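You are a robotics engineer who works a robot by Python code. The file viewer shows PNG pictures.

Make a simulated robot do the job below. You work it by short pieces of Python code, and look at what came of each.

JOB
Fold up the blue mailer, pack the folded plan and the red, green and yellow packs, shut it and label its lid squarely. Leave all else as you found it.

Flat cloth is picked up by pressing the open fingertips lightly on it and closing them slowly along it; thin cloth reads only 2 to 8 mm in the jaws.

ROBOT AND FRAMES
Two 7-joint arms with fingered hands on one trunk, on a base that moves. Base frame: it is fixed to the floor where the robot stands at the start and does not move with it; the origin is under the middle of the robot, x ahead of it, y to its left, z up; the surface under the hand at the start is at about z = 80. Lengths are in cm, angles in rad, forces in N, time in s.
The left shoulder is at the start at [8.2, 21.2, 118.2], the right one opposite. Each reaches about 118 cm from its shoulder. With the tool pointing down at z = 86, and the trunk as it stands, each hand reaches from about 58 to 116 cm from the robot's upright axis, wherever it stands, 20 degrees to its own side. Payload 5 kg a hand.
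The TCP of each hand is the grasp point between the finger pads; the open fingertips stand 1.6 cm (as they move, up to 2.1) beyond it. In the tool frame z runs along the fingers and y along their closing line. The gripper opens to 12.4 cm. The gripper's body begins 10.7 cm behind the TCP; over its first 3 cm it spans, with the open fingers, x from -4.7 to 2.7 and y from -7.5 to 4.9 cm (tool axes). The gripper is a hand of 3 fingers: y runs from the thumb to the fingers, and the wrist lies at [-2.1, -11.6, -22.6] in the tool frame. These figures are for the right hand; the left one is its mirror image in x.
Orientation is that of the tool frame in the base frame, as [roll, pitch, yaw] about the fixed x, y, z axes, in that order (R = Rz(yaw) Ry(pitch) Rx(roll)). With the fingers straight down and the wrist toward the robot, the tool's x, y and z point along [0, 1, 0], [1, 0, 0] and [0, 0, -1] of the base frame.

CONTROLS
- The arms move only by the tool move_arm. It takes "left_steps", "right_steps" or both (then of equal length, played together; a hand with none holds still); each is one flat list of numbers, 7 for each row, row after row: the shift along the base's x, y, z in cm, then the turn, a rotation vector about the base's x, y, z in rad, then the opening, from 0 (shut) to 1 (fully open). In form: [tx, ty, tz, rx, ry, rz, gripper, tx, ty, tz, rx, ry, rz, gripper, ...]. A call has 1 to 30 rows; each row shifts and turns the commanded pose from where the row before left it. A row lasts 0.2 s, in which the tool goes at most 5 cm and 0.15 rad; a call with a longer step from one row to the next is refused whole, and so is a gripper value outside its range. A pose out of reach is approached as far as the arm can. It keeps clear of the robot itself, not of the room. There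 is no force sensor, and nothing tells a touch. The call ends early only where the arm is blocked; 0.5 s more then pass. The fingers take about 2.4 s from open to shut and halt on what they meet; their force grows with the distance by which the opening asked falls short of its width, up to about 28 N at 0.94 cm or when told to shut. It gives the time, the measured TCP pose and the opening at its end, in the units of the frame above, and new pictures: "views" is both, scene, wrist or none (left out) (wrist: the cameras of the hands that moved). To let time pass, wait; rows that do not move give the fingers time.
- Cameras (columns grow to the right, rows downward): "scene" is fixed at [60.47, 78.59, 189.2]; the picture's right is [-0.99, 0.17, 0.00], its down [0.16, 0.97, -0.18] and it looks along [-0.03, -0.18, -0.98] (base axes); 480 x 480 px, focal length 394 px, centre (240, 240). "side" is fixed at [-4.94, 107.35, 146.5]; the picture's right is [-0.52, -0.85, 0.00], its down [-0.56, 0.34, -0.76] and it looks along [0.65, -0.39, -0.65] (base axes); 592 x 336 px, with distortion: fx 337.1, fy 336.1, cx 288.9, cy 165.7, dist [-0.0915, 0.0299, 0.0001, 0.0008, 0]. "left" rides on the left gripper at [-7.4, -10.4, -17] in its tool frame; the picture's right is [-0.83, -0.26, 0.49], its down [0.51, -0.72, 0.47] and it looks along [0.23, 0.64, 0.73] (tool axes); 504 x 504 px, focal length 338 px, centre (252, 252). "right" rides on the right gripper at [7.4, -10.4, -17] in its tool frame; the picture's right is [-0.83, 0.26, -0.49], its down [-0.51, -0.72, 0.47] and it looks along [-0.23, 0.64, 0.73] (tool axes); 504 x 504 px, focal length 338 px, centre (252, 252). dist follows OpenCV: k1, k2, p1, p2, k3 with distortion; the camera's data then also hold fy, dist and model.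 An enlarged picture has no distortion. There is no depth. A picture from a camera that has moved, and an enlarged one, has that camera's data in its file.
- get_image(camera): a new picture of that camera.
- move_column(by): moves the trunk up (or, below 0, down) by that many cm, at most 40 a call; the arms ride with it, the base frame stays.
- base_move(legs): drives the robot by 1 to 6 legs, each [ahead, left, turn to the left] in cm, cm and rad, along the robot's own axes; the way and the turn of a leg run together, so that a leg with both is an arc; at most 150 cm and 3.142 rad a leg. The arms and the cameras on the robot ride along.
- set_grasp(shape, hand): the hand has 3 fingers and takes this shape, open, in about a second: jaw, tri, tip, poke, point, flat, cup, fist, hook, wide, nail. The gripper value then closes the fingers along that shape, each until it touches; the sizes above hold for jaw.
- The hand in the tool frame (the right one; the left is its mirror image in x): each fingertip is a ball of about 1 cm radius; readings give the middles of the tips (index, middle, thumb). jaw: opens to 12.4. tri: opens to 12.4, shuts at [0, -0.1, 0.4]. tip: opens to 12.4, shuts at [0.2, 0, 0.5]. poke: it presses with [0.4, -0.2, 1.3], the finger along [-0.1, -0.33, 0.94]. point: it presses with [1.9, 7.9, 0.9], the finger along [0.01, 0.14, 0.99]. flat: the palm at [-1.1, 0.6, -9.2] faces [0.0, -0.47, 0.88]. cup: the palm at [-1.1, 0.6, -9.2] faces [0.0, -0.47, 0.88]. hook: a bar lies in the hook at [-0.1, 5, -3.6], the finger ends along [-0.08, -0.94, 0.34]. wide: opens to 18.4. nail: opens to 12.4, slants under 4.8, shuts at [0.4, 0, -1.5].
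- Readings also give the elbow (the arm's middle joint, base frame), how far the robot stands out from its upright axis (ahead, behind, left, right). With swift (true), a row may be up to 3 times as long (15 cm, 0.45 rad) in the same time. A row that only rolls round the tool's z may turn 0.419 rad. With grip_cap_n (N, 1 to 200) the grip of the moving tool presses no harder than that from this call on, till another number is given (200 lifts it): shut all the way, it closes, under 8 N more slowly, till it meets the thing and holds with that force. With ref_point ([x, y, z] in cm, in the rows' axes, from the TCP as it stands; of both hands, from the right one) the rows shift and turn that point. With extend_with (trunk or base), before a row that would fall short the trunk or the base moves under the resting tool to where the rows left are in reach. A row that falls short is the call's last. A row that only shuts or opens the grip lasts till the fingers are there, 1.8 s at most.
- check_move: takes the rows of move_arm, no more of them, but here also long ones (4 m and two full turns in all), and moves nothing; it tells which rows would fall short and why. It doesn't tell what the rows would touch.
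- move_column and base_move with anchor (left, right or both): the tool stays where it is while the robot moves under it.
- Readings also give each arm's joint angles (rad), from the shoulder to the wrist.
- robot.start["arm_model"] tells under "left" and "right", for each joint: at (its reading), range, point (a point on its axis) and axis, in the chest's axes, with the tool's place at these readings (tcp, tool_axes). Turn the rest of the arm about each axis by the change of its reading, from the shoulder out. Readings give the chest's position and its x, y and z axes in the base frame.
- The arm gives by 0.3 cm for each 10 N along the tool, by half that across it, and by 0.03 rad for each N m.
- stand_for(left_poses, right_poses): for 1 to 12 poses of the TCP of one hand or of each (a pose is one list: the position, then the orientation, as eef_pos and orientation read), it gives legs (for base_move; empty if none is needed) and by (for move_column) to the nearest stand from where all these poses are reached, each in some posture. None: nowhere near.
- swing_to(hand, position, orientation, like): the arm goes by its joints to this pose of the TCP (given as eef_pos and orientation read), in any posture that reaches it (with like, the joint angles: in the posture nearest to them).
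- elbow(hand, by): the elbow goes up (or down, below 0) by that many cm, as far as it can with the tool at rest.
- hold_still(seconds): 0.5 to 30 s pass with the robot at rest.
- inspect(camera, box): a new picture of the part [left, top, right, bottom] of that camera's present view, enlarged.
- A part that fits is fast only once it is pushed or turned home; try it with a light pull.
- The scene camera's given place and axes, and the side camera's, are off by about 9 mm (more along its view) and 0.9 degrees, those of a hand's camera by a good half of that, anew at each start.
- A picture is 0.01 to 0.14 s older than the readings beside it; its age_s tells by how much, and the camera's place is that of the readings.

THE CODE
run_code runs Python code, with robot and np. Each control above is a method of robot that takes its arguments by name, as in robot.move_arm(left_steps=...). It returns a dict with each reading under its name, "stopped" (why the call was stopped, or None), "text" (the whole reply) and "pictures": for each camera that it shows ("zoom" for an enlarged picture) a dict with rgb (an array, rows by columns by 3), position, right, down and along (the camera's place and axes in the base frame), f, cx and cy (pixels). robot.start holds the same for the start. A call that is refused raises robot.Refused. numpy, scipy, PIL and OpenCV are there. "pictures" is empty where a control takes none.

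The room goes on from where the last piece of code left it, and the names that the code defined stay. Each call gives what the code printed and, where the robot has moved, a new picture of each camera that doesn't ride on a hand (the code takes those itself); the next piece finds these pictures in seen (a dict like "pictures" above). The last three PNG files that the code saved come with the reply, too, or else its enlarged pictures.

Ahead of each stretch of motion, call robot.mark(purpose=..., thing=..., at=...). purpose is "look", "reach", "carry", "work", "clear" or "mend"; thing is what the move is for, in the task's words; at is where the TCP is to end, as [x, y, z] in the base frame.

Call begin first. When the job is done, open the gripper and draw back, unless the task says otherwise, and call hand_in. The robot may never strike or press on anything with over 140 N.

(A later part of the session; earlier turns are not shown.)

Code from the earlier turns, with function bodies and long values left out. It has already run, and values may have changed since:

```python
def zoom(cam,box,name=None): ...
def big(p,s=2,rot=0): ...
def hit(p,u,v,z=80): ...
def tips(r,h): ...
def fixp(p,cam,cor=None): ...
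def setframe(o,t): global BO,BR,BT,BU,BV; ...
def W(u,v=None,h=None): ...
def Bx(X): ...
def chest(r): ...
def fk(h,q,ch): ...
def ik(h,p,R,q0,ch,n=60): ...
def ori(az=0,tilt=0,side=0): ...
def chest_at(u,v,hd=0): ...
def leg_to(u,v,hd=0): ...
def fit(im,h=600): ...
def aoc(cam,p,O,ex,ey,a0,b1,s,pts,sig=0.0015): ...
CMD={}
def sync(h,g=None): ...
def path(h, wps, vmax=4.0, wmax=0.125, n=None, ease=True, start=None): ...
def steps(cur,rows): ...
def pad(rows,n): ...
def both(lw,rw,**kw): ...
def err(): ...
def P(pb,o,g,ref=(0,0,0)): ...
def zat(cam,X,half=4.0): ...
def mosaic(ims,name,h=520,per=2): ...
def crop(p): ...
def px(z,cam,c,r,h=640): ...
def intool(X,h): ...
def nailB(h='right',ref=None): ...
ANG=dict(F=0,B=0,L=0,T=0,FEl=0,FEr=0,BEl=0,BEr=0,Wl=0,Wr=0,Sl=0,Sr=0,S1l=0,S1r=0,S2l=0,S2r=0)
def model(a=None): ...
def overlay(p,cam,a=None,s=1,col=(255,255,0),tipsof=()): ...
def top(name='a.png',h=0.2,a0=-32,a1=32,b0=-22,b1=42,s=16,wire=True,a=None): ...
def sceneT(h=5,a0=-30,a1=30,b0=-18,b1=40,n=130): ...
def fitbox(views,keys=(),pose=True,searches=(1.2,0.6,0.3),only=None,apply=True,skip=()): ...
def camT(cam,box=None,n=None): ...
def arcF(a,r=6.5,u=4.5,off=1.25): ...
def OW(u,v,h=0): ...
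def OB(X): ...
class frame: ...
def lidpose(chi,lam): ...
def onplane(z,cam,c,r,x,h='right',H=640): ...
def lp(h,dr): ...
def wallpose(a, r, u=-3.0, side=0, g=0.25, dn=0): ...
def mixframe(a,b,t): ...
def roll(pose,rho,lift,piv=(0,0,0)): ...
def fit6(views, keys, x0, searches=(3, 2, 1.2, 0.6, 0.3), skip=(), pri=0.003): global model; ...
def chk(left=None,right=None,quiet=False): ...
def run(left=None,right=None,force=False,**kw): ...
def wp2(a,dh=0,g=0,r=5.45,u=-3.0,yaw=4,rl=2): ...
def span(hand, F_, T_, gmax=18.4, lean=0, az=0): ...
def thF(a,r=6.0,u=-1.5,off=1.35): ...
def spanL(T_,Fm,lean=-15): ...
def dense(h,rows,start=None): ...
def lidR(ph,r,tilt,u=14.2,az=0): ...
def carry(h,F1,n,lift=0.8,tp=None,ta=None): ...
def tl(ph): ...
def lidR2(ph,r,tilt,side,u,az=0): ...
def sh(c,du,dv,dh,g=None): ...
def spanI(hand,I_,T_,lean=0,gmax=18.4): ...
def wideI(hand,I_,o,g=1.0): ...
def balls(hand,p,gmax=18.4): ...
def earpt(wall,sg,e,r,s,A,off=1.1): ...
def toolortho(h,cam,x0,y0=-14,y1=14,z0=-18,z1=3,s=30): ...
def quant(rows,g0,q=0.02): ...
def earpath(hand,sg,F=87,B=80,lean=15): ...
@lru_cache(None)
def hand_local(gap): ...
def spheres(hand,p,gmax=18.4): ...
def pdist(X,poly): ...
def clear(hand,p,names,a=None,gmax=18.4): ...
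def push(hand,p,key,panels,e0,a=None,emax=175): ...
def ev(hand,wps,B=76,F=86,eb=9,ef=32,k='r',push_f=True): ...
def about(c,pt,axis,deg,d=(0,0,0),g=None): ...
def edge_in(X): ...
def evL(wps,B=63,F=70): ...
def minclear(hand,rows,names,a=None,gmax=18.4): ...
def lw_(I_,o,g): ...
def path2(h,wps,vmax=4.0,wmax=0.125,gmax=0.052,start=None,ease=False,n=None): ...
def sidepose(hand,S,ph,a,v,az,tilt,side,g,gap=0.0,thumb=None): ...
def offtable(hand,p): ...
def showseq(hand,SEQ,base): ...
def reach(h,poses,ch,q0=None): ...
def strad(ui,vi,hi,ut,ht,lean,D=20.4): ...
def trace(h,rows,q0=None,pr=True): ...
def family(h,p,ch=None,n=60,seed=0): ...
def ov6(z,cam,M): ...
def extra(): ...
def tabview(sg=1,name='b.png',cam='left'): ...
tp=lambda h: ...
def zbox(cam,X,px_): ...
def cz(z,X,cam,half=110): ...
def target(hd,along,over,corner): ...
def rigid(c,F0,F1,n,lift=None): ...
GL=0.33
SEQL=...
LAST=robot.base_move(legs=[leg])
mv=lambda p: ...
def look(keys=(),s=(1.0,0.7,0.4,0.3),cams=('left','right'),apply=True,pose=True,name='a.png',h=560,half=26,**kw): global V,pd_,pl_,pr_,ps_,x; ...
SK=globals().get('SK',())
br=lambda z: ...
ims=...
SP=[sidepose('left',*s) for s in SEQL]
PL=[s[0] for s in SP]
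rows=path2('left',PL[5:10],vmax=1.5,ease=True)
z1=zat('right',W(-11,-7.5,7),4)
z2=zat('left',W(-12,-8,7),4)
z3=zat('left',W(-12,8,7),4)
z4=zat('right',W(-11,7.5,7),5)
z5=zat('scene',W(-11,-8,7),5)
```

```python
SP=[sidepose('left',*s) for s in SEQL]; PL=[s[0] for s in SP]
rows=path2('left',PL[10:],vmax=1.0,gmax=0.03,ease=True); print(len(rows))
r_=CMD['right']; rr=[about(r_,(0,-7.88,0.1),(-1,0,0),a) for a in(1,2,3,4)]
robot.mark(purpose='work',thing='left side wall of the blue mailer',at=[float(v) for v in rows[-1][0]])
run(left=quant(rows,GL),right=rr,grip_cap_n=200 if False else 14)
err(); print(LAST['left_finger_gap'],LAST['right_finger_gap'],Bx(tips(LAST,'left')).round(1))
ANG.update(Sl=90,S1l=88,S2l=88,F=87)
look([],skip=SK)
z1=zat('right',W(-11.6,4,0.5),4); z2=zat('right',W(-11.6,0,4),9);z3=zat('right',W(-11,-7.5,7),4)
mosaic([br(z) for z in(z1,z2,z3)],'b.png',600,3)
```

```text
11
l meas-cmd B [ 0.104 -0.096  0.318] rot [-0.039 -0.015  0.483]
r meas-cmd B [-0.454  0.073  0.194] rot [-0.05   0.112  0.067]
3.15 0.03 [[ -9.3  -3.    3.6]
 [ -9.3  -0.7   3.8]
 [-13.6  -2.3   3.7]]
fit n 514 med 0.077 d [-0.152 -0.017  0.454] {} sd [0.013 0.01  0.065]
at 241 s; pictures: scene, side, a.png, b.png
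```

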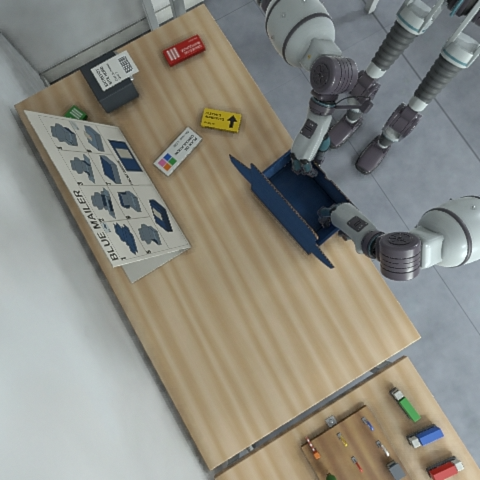

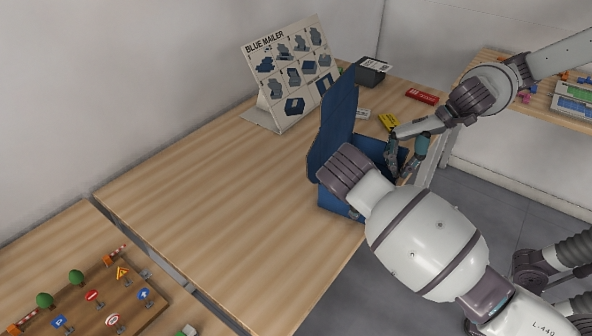

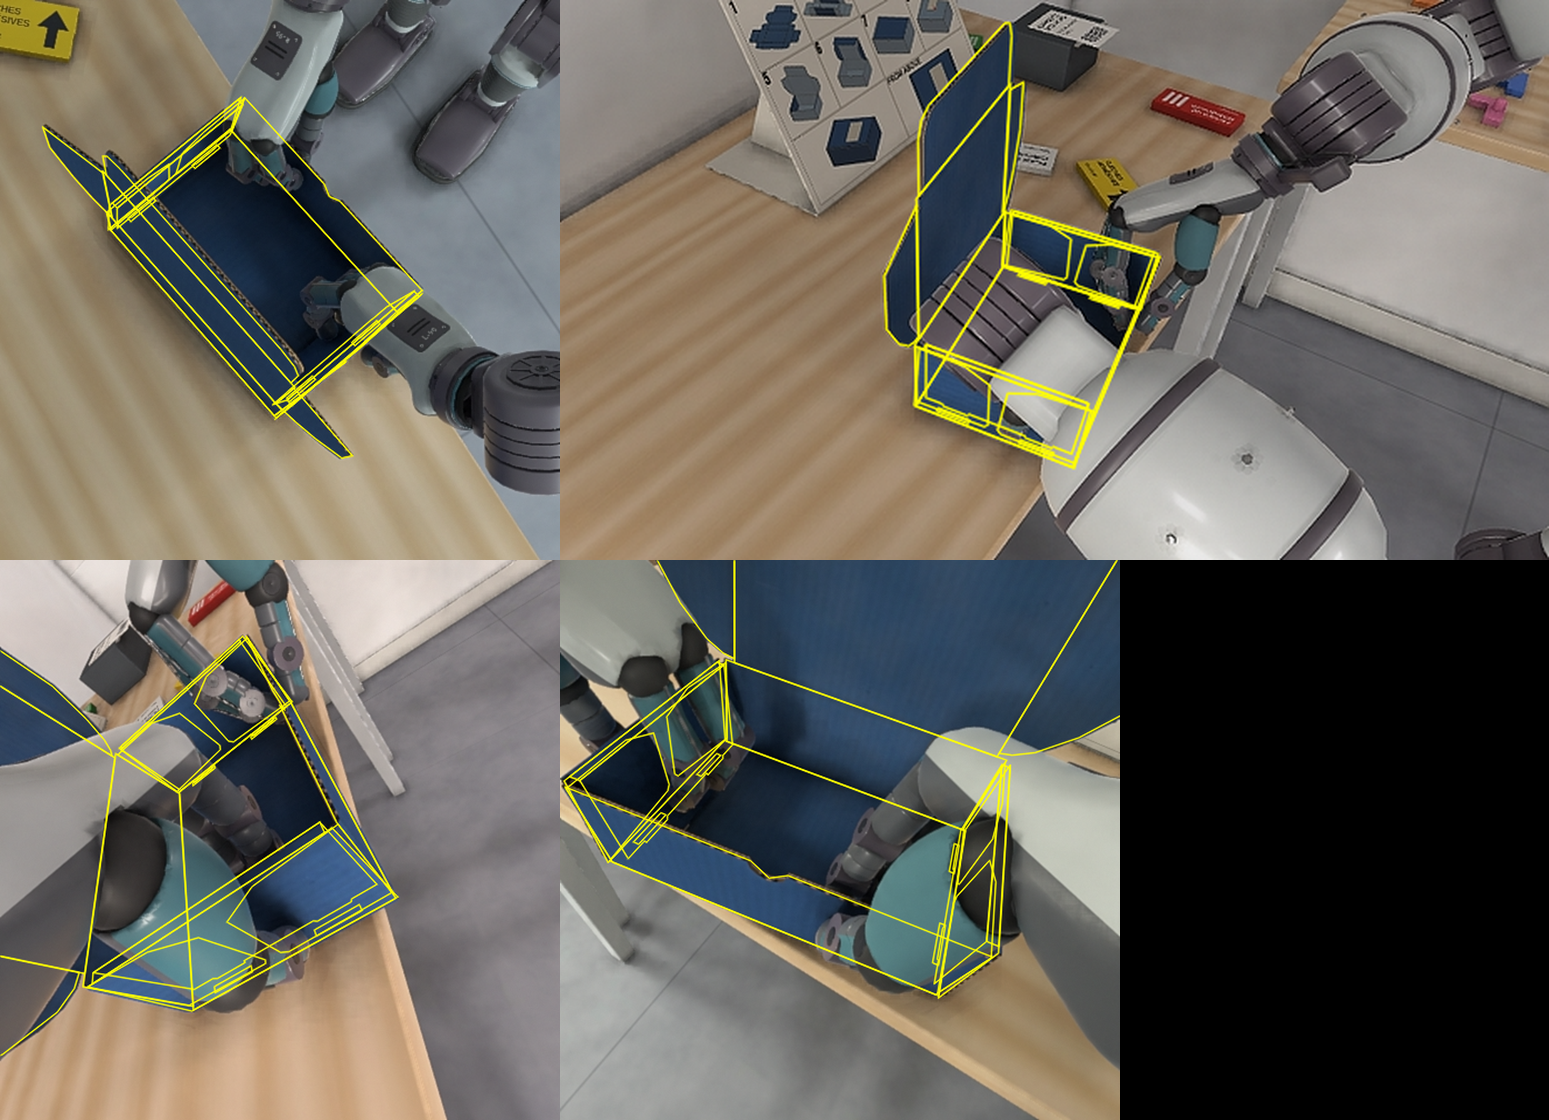

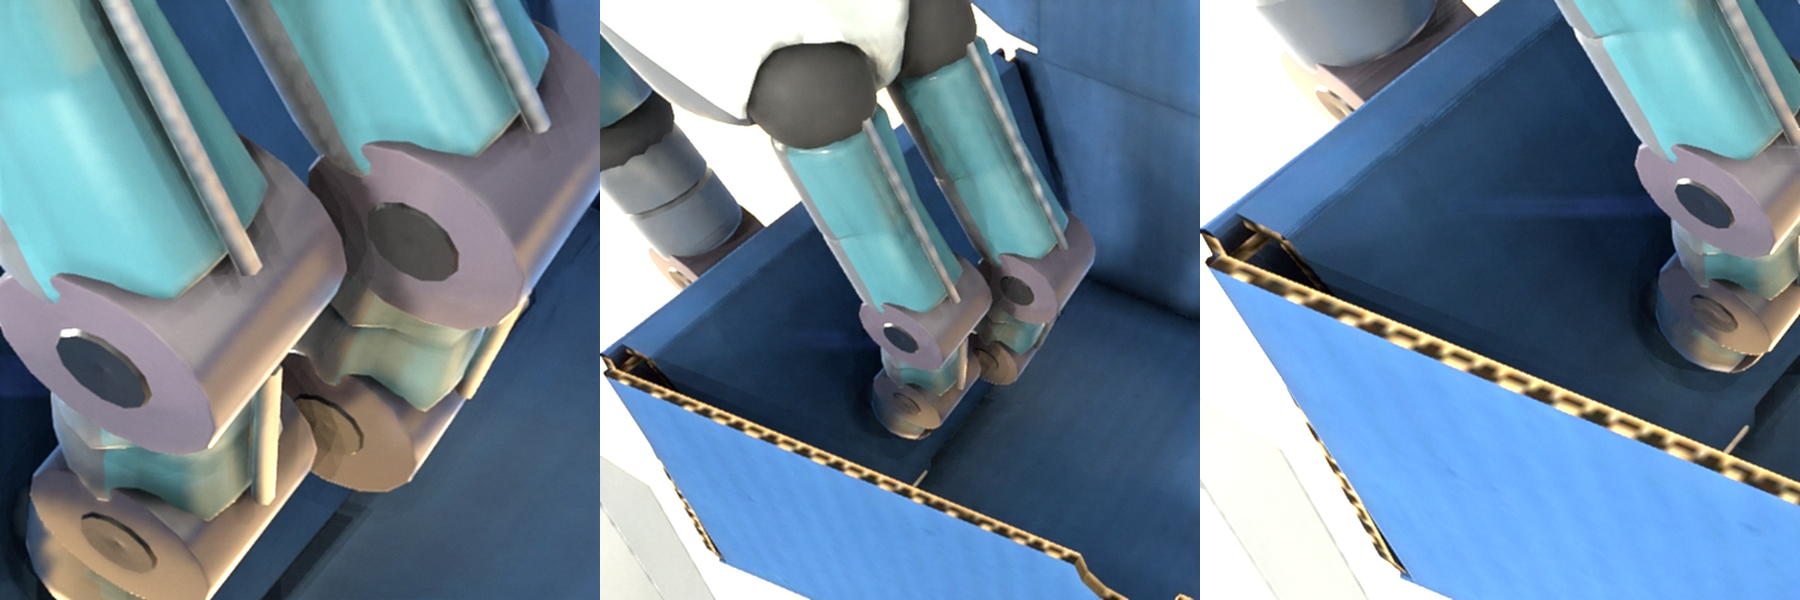

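```python
l=CMD['left']
run(left=[sh(l,0,0,0,0.0)],grip_cap_n=20)
err(); print(LAST['left_finger_gap'],Bx(tips(LAST,'left')).round(1), LAST['text'][:200])
z1=zat('right',W(-11.6,4,0.5),4); z2=zat('right',W(-11.6,0,4),9);z3=zat('right',W(-11,-7.5,7),4)
mosaic([br(z) for z in(z1,z2,z3)],'b.png',600,3)
```

```text
l meas-cmd B [ 0.081 -0.095  0.358] rot [-0.039  0.1    0.433]
r meas-cmd B [-0.467  0.073  0.204] rot [0.015 0.117 0.1  ]
2.65 [[ -9.3  -3.    3.6]
 [ -9.3  -0.5   3.8]
 [-13.2  -2.2   3.7]] time_s: 241.7
left_eef_pos: [33.41, 64.16, 83.87]
left_orientation: [3.081, -0.069, 0.532]
left_finger_gap: 2.65
left_shape: wide
left_fingertips: [[-0.86, 2.28, 0.42], [1.66, 2.35, 0.4], [-0.05, -1.6
at 242 s; pictures: scene, side, b.png
```

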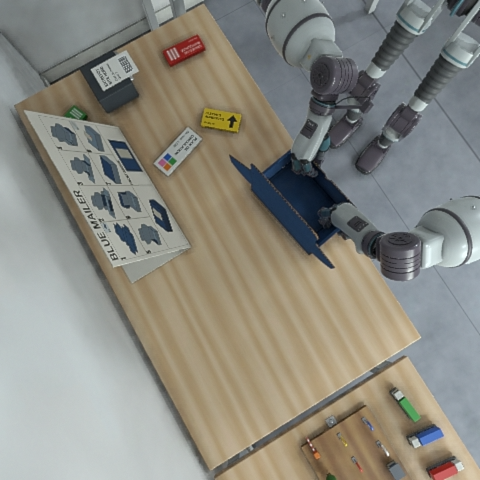

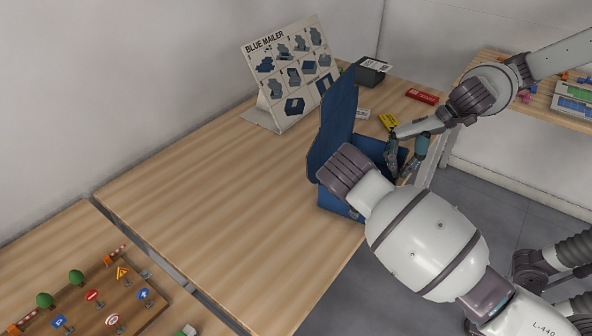

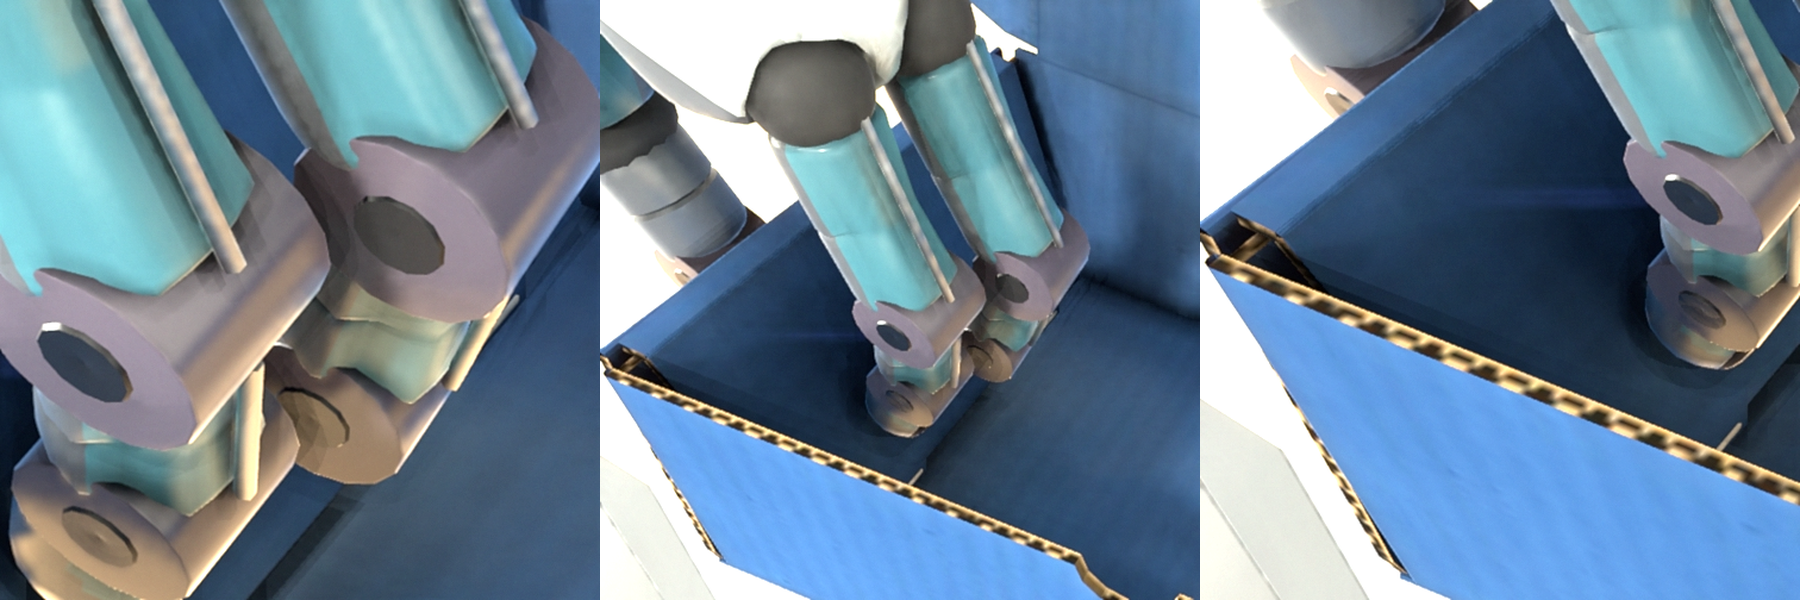

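```python
q=fixp(z3,'right'); k=z3['rgb'].shape[0]/600
for c,r in((530,437),(545,423),(552,405),(570,370)):
    print(Bx(hit(q,c*k,r*k,BO[2]+0.35)).round(2))
ims=[np.clip(overlay(z,'right',a)*2.0,0,255).astype(np.uint8) for a in({'S1l':88,'S2l':90},{'S1l':75,'S2l':93}) for z in(z2,z3)]
mosaic(ims,'a.png',800,2)
```

```text
[-9.41 -3.14  0.35]
[-9.36 -2.74  0.35]
[-9.49 -2.31  0.35]
[-9.67 -1.43  0.35]
at 242 s; pictures: a.png
```

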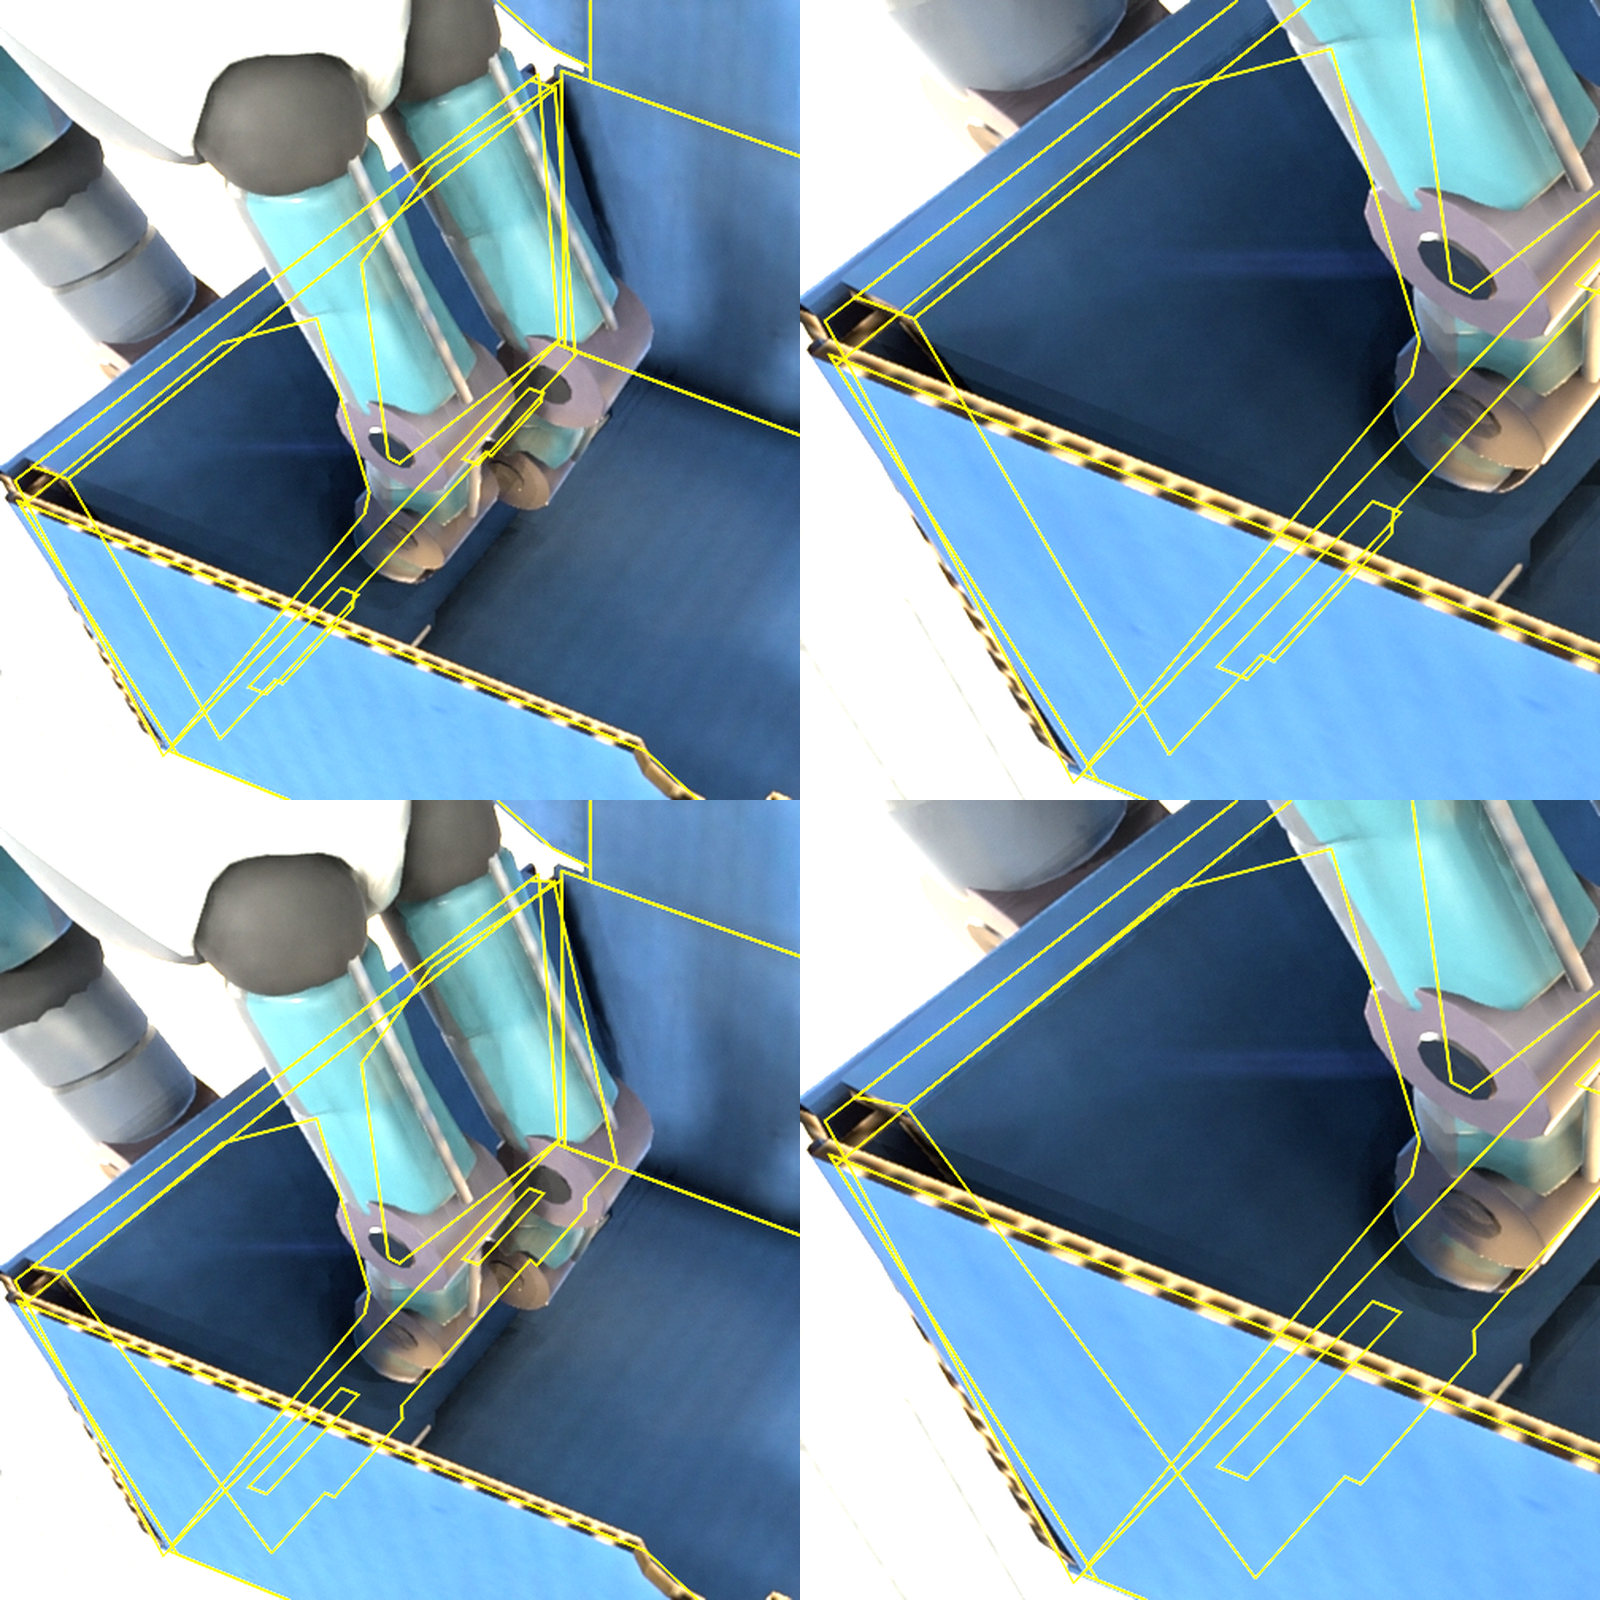

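```python
l=CMD['left']
run(left=[sh(l,0,0,0.3,0.0),sh(l,-0.1,0,0.6,0.0),sh(l,-0.1,0,0.6,0.0)],grip_cap_n=20)
err(); print(LAST['left_finger_gap'],Bx(tips(LAST,'left')).round(1))
z1=zat('right',W(-11.6,4,0.5),4); z2=zat('right',W(-11.6,0,4),9);z3=zat('right',W(-11,-7.5,7),4)
mosaic([br(z) for z in(z1,z2,z3)],'b.png',600,3)
```

```text
l meas-cmd B [-0.043 -0.022 -0.002] rot [-0.153  0.043  0.429]
r meas-cmd B [-0.211  0.016  0.174] rot [0.014 0.117 0.158]
2.5 [[ -9.6  -2.9   3.9]
 [ -9.6  -0.5   4.1]
 [-13.5  -2.1   3.9]]
at 242 s; pictures: scene, side, b.png
```

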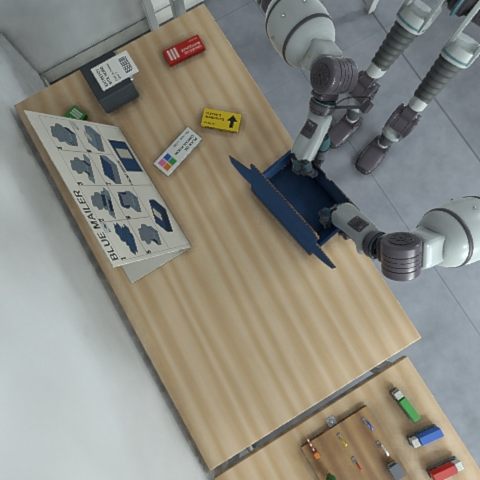

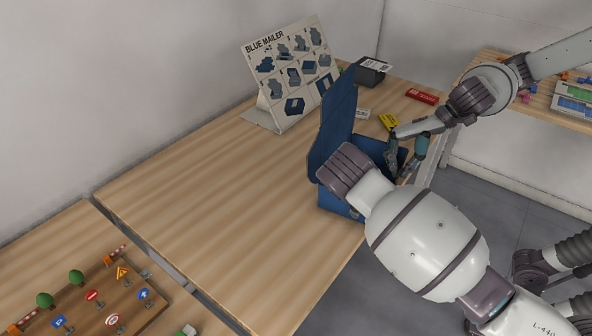

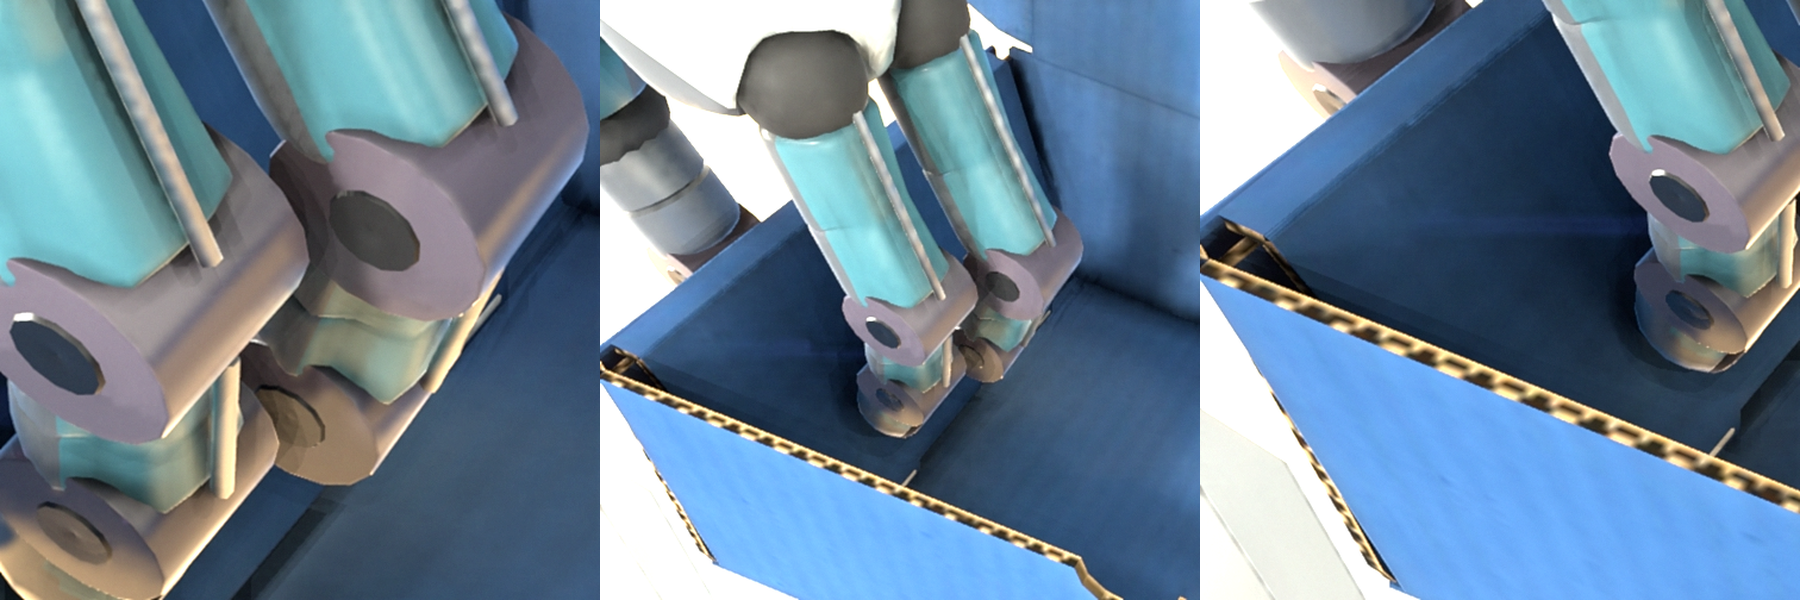

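```python
l=CMD['left']
run(left=[sh(l,0,0,0.15,0.0),sh(l,0,0,0.3,0.0),sh(l,0,0,0.3,0.0),sh(l,0,0,0.3,0.0)],grip_cap_n=200)
err(); print(LAST['left_finger_gap'],Bx(tips(LAST,'left')).round(1),LAST['left_fingertips'])
z1=zat('right',W(-11.6,4,0.5),4); z2=zat('right',W(-11.6,0,4),9);z3=zat('right',W(-11,-7.5,7),4)
mosaic([br(z) for z in(z1,z2,z3)],'b.png',600,3)
```

```text
l meas-cmd B [-0.397 -0.013 -0.062] rot [-0.096  0.329  0.334]
r meas-cmd B [-0.194  0.064  0.274] rot [0.129 0.009 0.061]
1.58 [[-10.9  -3.    4.2]
 [-10.8  -0.4   4.3]
 [-13.2  -2.2   4.3]] [[-0.95, 1.27, 0.22], [1.65, 1.4, 0.36], [-0.1, -1.01, 0.12]]
at 244 s; pictures: scene, side, b.png
```

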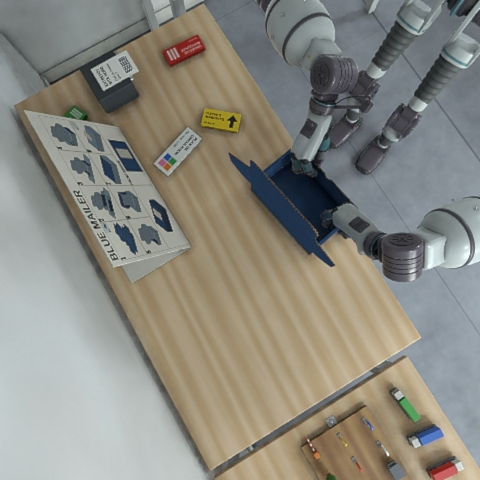

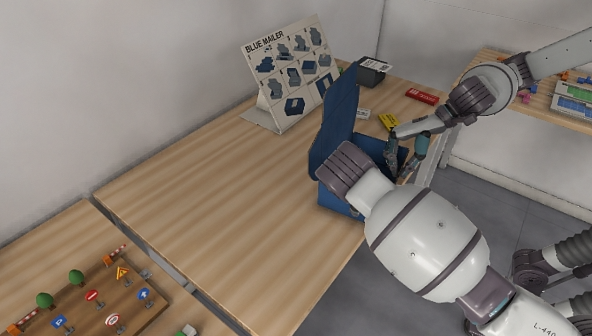

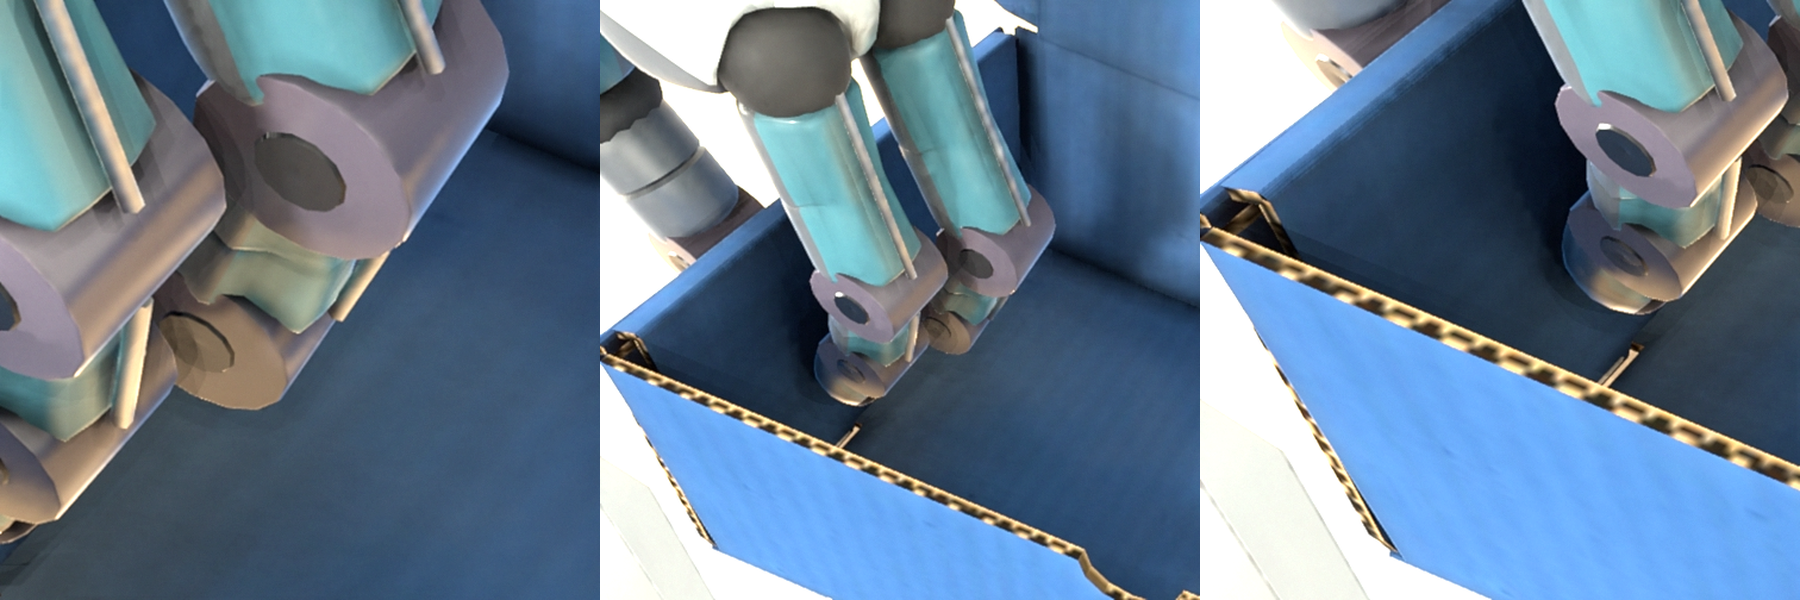

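```python
l=CMD['left']
run(left=[sh(l,-0.1,0,-0.4),sh(l,-0.2,0,-0.8),sh(l,-0.2,0,-1.15),sh(l,-0.2,0,-1.15)])
err(); print(LAST['left_finger_gap'],Bx(tips(LAST,'left')).round(1),LAST['left_fingertips'])
z2a=zat('right',W(-11.6,0,4),9);z3a=zat('right',W(-11.6,-4,0.3),2.5)
l=CMD['left']
run(left=[sh(l,0.3,0,0.2,0.2)])
err(); print(LAST['left_finger_gap'],Bx(tips(LAST,'left')).round(1),LAST['left_fingertips'])
z2=zat('right',W(-11.6,0,4),9);z3=zat('right',W(-11.6,-4,0.3),2.5)
mosaic([br(z) for z in(z2a,z3a,z2,z3)],'b.png',700,2)
```

```text
l meas-cmd B [-0.181  0.094  0.448] rot [0.018 0.043 0.372]
r meas-cmd B [-0.251  0.086  0.074] rot [0.129 0.009 0.061]
1.39 [[-10.9  -2.7   3.5]
 [-10.8  -0.4   3.6]
 [-13.2  -2.1   3.6]] [[-0.76, 1.28, 0.32], [1.54, 1.37, 0.38], [-0.1, -1.01, 0.12]]
l meas-cmd B [-0.348  0.063  0.118] rot [-0.096  0.272  0.273]
r meas-cmd B [-0.256  0.077  0.064] rot [0.022 0.002 0.1  ]
1.72 [[-10.6  -2.8   3.4]
 [-10.6  -0.5   3.6]
 [-13.3  -2.    3.5]] [[-0.84, 1.46, 0.35], [1.51, 1.44, 0.26], [-0.01, -1.21, 0.16]]
at 246 s; pictures: scene, side, b.png
```

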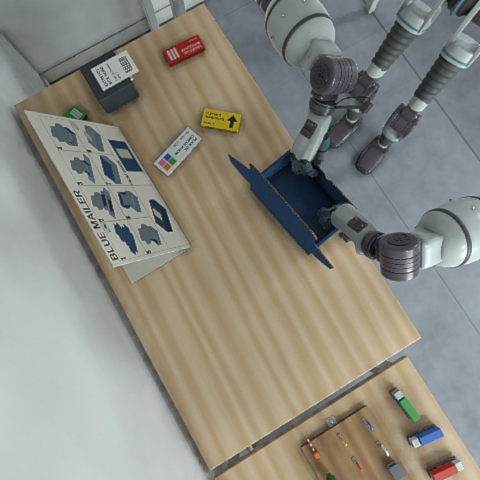

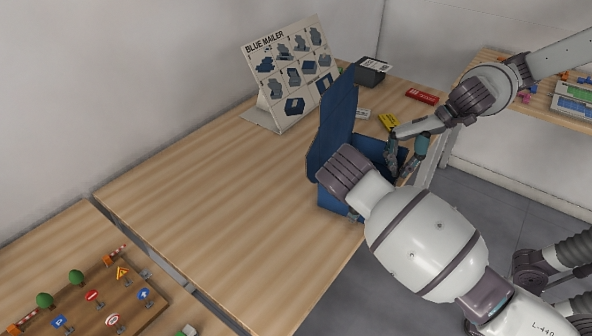

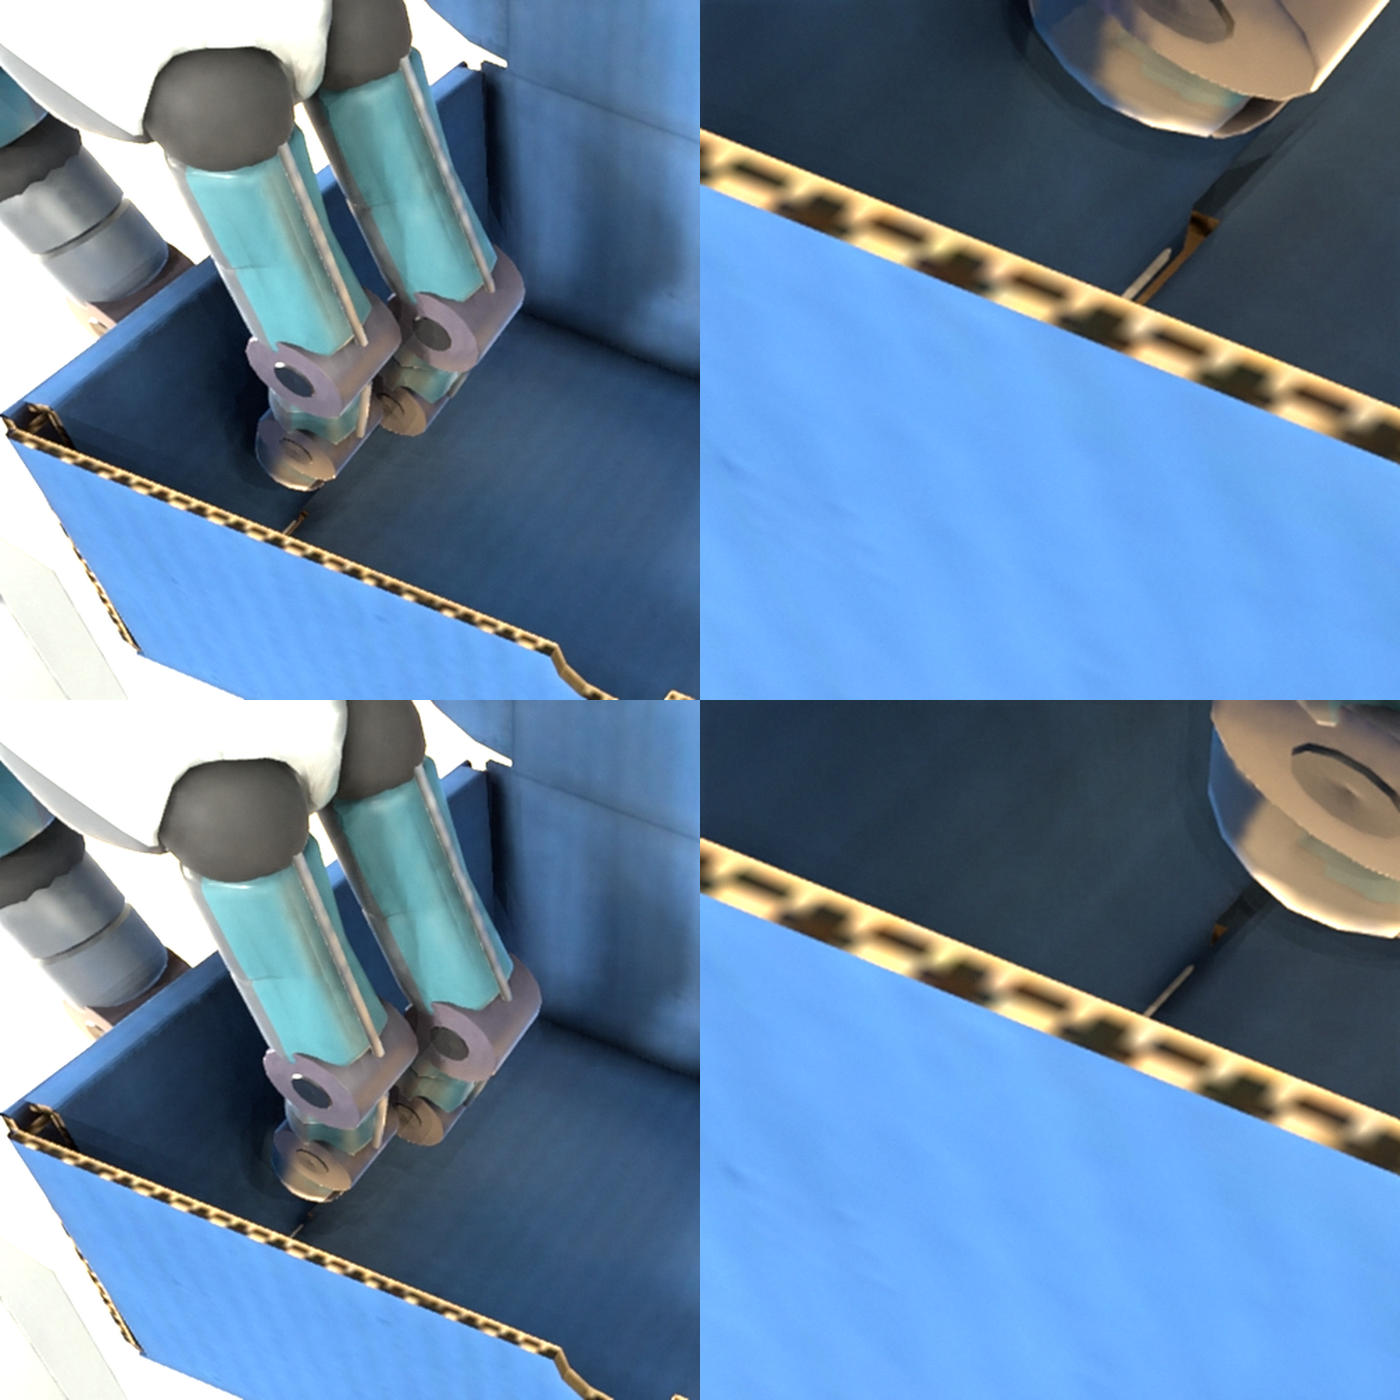

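```python
r0=robot.get_image(camera='right'); print({k:r0[k] for k in r0 if 'finger' in k})
zs=zoom('side',[236,10,346,140-20]); 
ims=[zoom('side',[240,10,340,70])['rgb'],zoom('side',[245,62,345,125])['rgb']]
ims+=[np.array(big(zoom('scene',[20,100,130,210]),1,-118)),np.array(big(zoom('scene',[85,165,195,275]),1,-118))]
mosaic(ims,'a.png',560,2)
```

```text
{}
at 246 s; pictures: a.png
```

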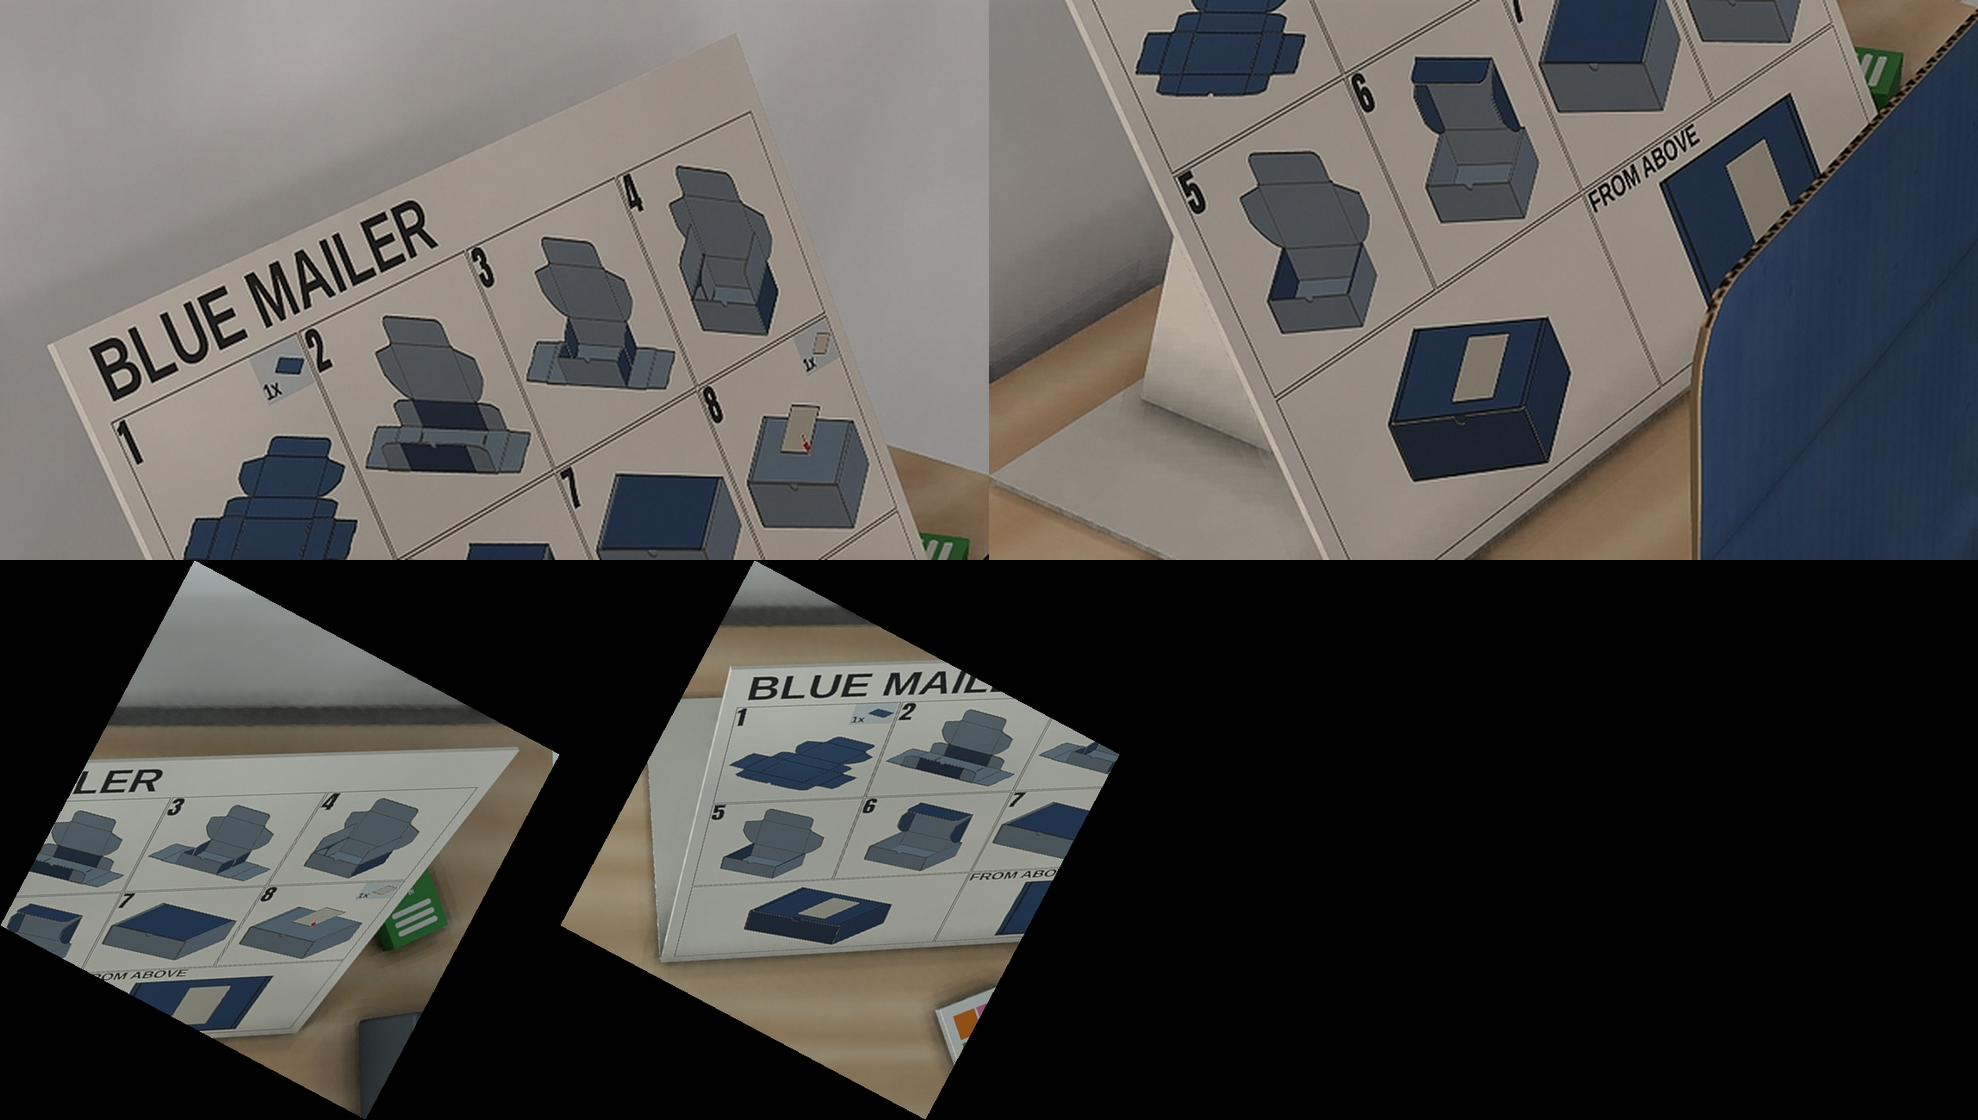

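```python
ANG.update(Sl=90,S1l=89,S2l=92,F=87,B=85,L=0.5)
look(['B','L'],s=(0.5,0.4,0.3),skip=SK)
print(np.degrees(BT),BO,[round(float(edge_in(W(u,-7.9,0))),1) for u in(-12.3,12.3)])
print('robot',Bx(np.array([*LAST['robot x, y, heading'][:2],80])).round(1))
def OWp(u,v,h=0):
    t=np.radians(23.7); return np.array([50.2,79.35,79.9])+u*np.array([np.sin(t),-np.cos(t),0])+v*np.array([np.cos(t),np.sin(t),0])+[0,0,h]
print('board BL',Bx(OWp(25.4,14.5)).round(1),'BR',Bx(OWp(68,14.5)).round(1),'TL',Bx(OWp(26.1,29.6,25.8)).round(1))
for n,p in dict(plan=(73,32),yellow=(59,26),red=(67,1),green=(100,17),label=(86,10)).items(): print(n,Bx(np.array([*p,80])).round(1))
print(robot.start['arm_model']['right'].keys() if isinstance(robot.start['arm_model']['right'],dict) else robot.start['arm_model']['right'])
am=robot.start['arm_model']
for h in am: print(h,[j['range'] for j in am[h]['joints']] if 'joints' in am[h] else am[h])
```

```text
fit n 490 med 0.068 d [ 0.101  0.09  -0.078] {'B': (84.4, 0.3), 'L': (1.4, 0.6)} sd [0.012 0.01  0.071]
30.21940464901091 [41.275 55.17  79.9  ] [-1.5, 2.6]
robot [ 13.  -65.2   0.1]
board BL [10.5 31.4  0. ] BR [52.8 26.6  0. ] TL [12.9 46.3 25.8]
plan [36.  15.8  0.1]
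yellow [34.1  0.6  0.1]
red [59.8 -5.   0.1]
green [62.5 31.5  0.1]
label [61.5 15.9  0.1]
dict_keys(['at', 'range', 'point', 'axis', 'slides', 'tcp', 'tool_axes'])
left {'at': [0.24923, 1.01002, 0.8889, 2.18114, 1.23709, -1.65073, 0.148], 'range': [[-1.15192, 2.96706], [-0.40143, 2.56563], [-2.56563, 2.56563], [0.03491, 2.51327], [-2.86234, 2.86234], [-2.00713, 2.00713], [-3.00197, 3.00197]], 'point': [[2.0, 12.8, 0.0], [2.0, 21.17, 0.0], [3.88, 33.33, -7.4], [9.89, 63.17, -21.81], [15.33, 64.43, -8.34], [24.11, 60.02, 20.03], [29.21, 60.02, 17.99]], 'axis': [[0.0, -1.0, 0.0], [0.9691, 0.0, 0.2466], [-0.1312, -0.8468, 0.5154], [0.884, -0.3352, -0.3258], [-0.2924, 0.147, -0.9449], [-0.0549, -0.9891, -0.1369], [-0.9283, 0.0, 0.3719]], 'slides': [False, False, False, False, False, False, False], 'tcp': [45.69, 57.88, 6.73], 'tool_axes': [[0.0, 1.0, 0.0], [0.8557, -0.0001, 0.5175], [0.5175, 0.0, -0.8557]]}
right {'at': [0.87092, -0.40998, -0.49986, 2.18637, -0.56322, -2.0101, 0.14277], 'range': [[-1.15192, 2.96706], [-0.40143, 2.56563], [-2.56563, 2.56563], [0.03491, 2.51327], [-2.86234, 2.86234], [-2.00713, 2.00713], [-3.00197, 3.00197]], 'point': [[2.0, -12.79, 0.0], [2.0, -21.17, 0.0], [12.07, -15.45, -8.48], [37.07, -0.53, -25.41], [39.1, 3.37, -11.51], [37.22, 7.24, 18.21], [42.32, 7.24, 16.17]], 'axis': [[0.0, -1.0, 0.0], [-0.6441, 0.0, -0.765], [0.7016, 0.3986, -0.5907], [0.5763, -0.8049, 0.1413], [-0.0629, 0.1288, 0.9897], [0.0523, -0.9899, 0.1321], [0.9288, -0.0004, -0.3706]], 'slides': [False, False, False, False, False, False, False], 'tcp': [58.81, 9.37, 4.94], 'tool_axes': [[0.0004, 1.0, 0.0001], [0.8549, -0.0004, 0.5187], [0.5187, -0.0002, -0.8549]]}
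at 246 s; pictures: a.png
```

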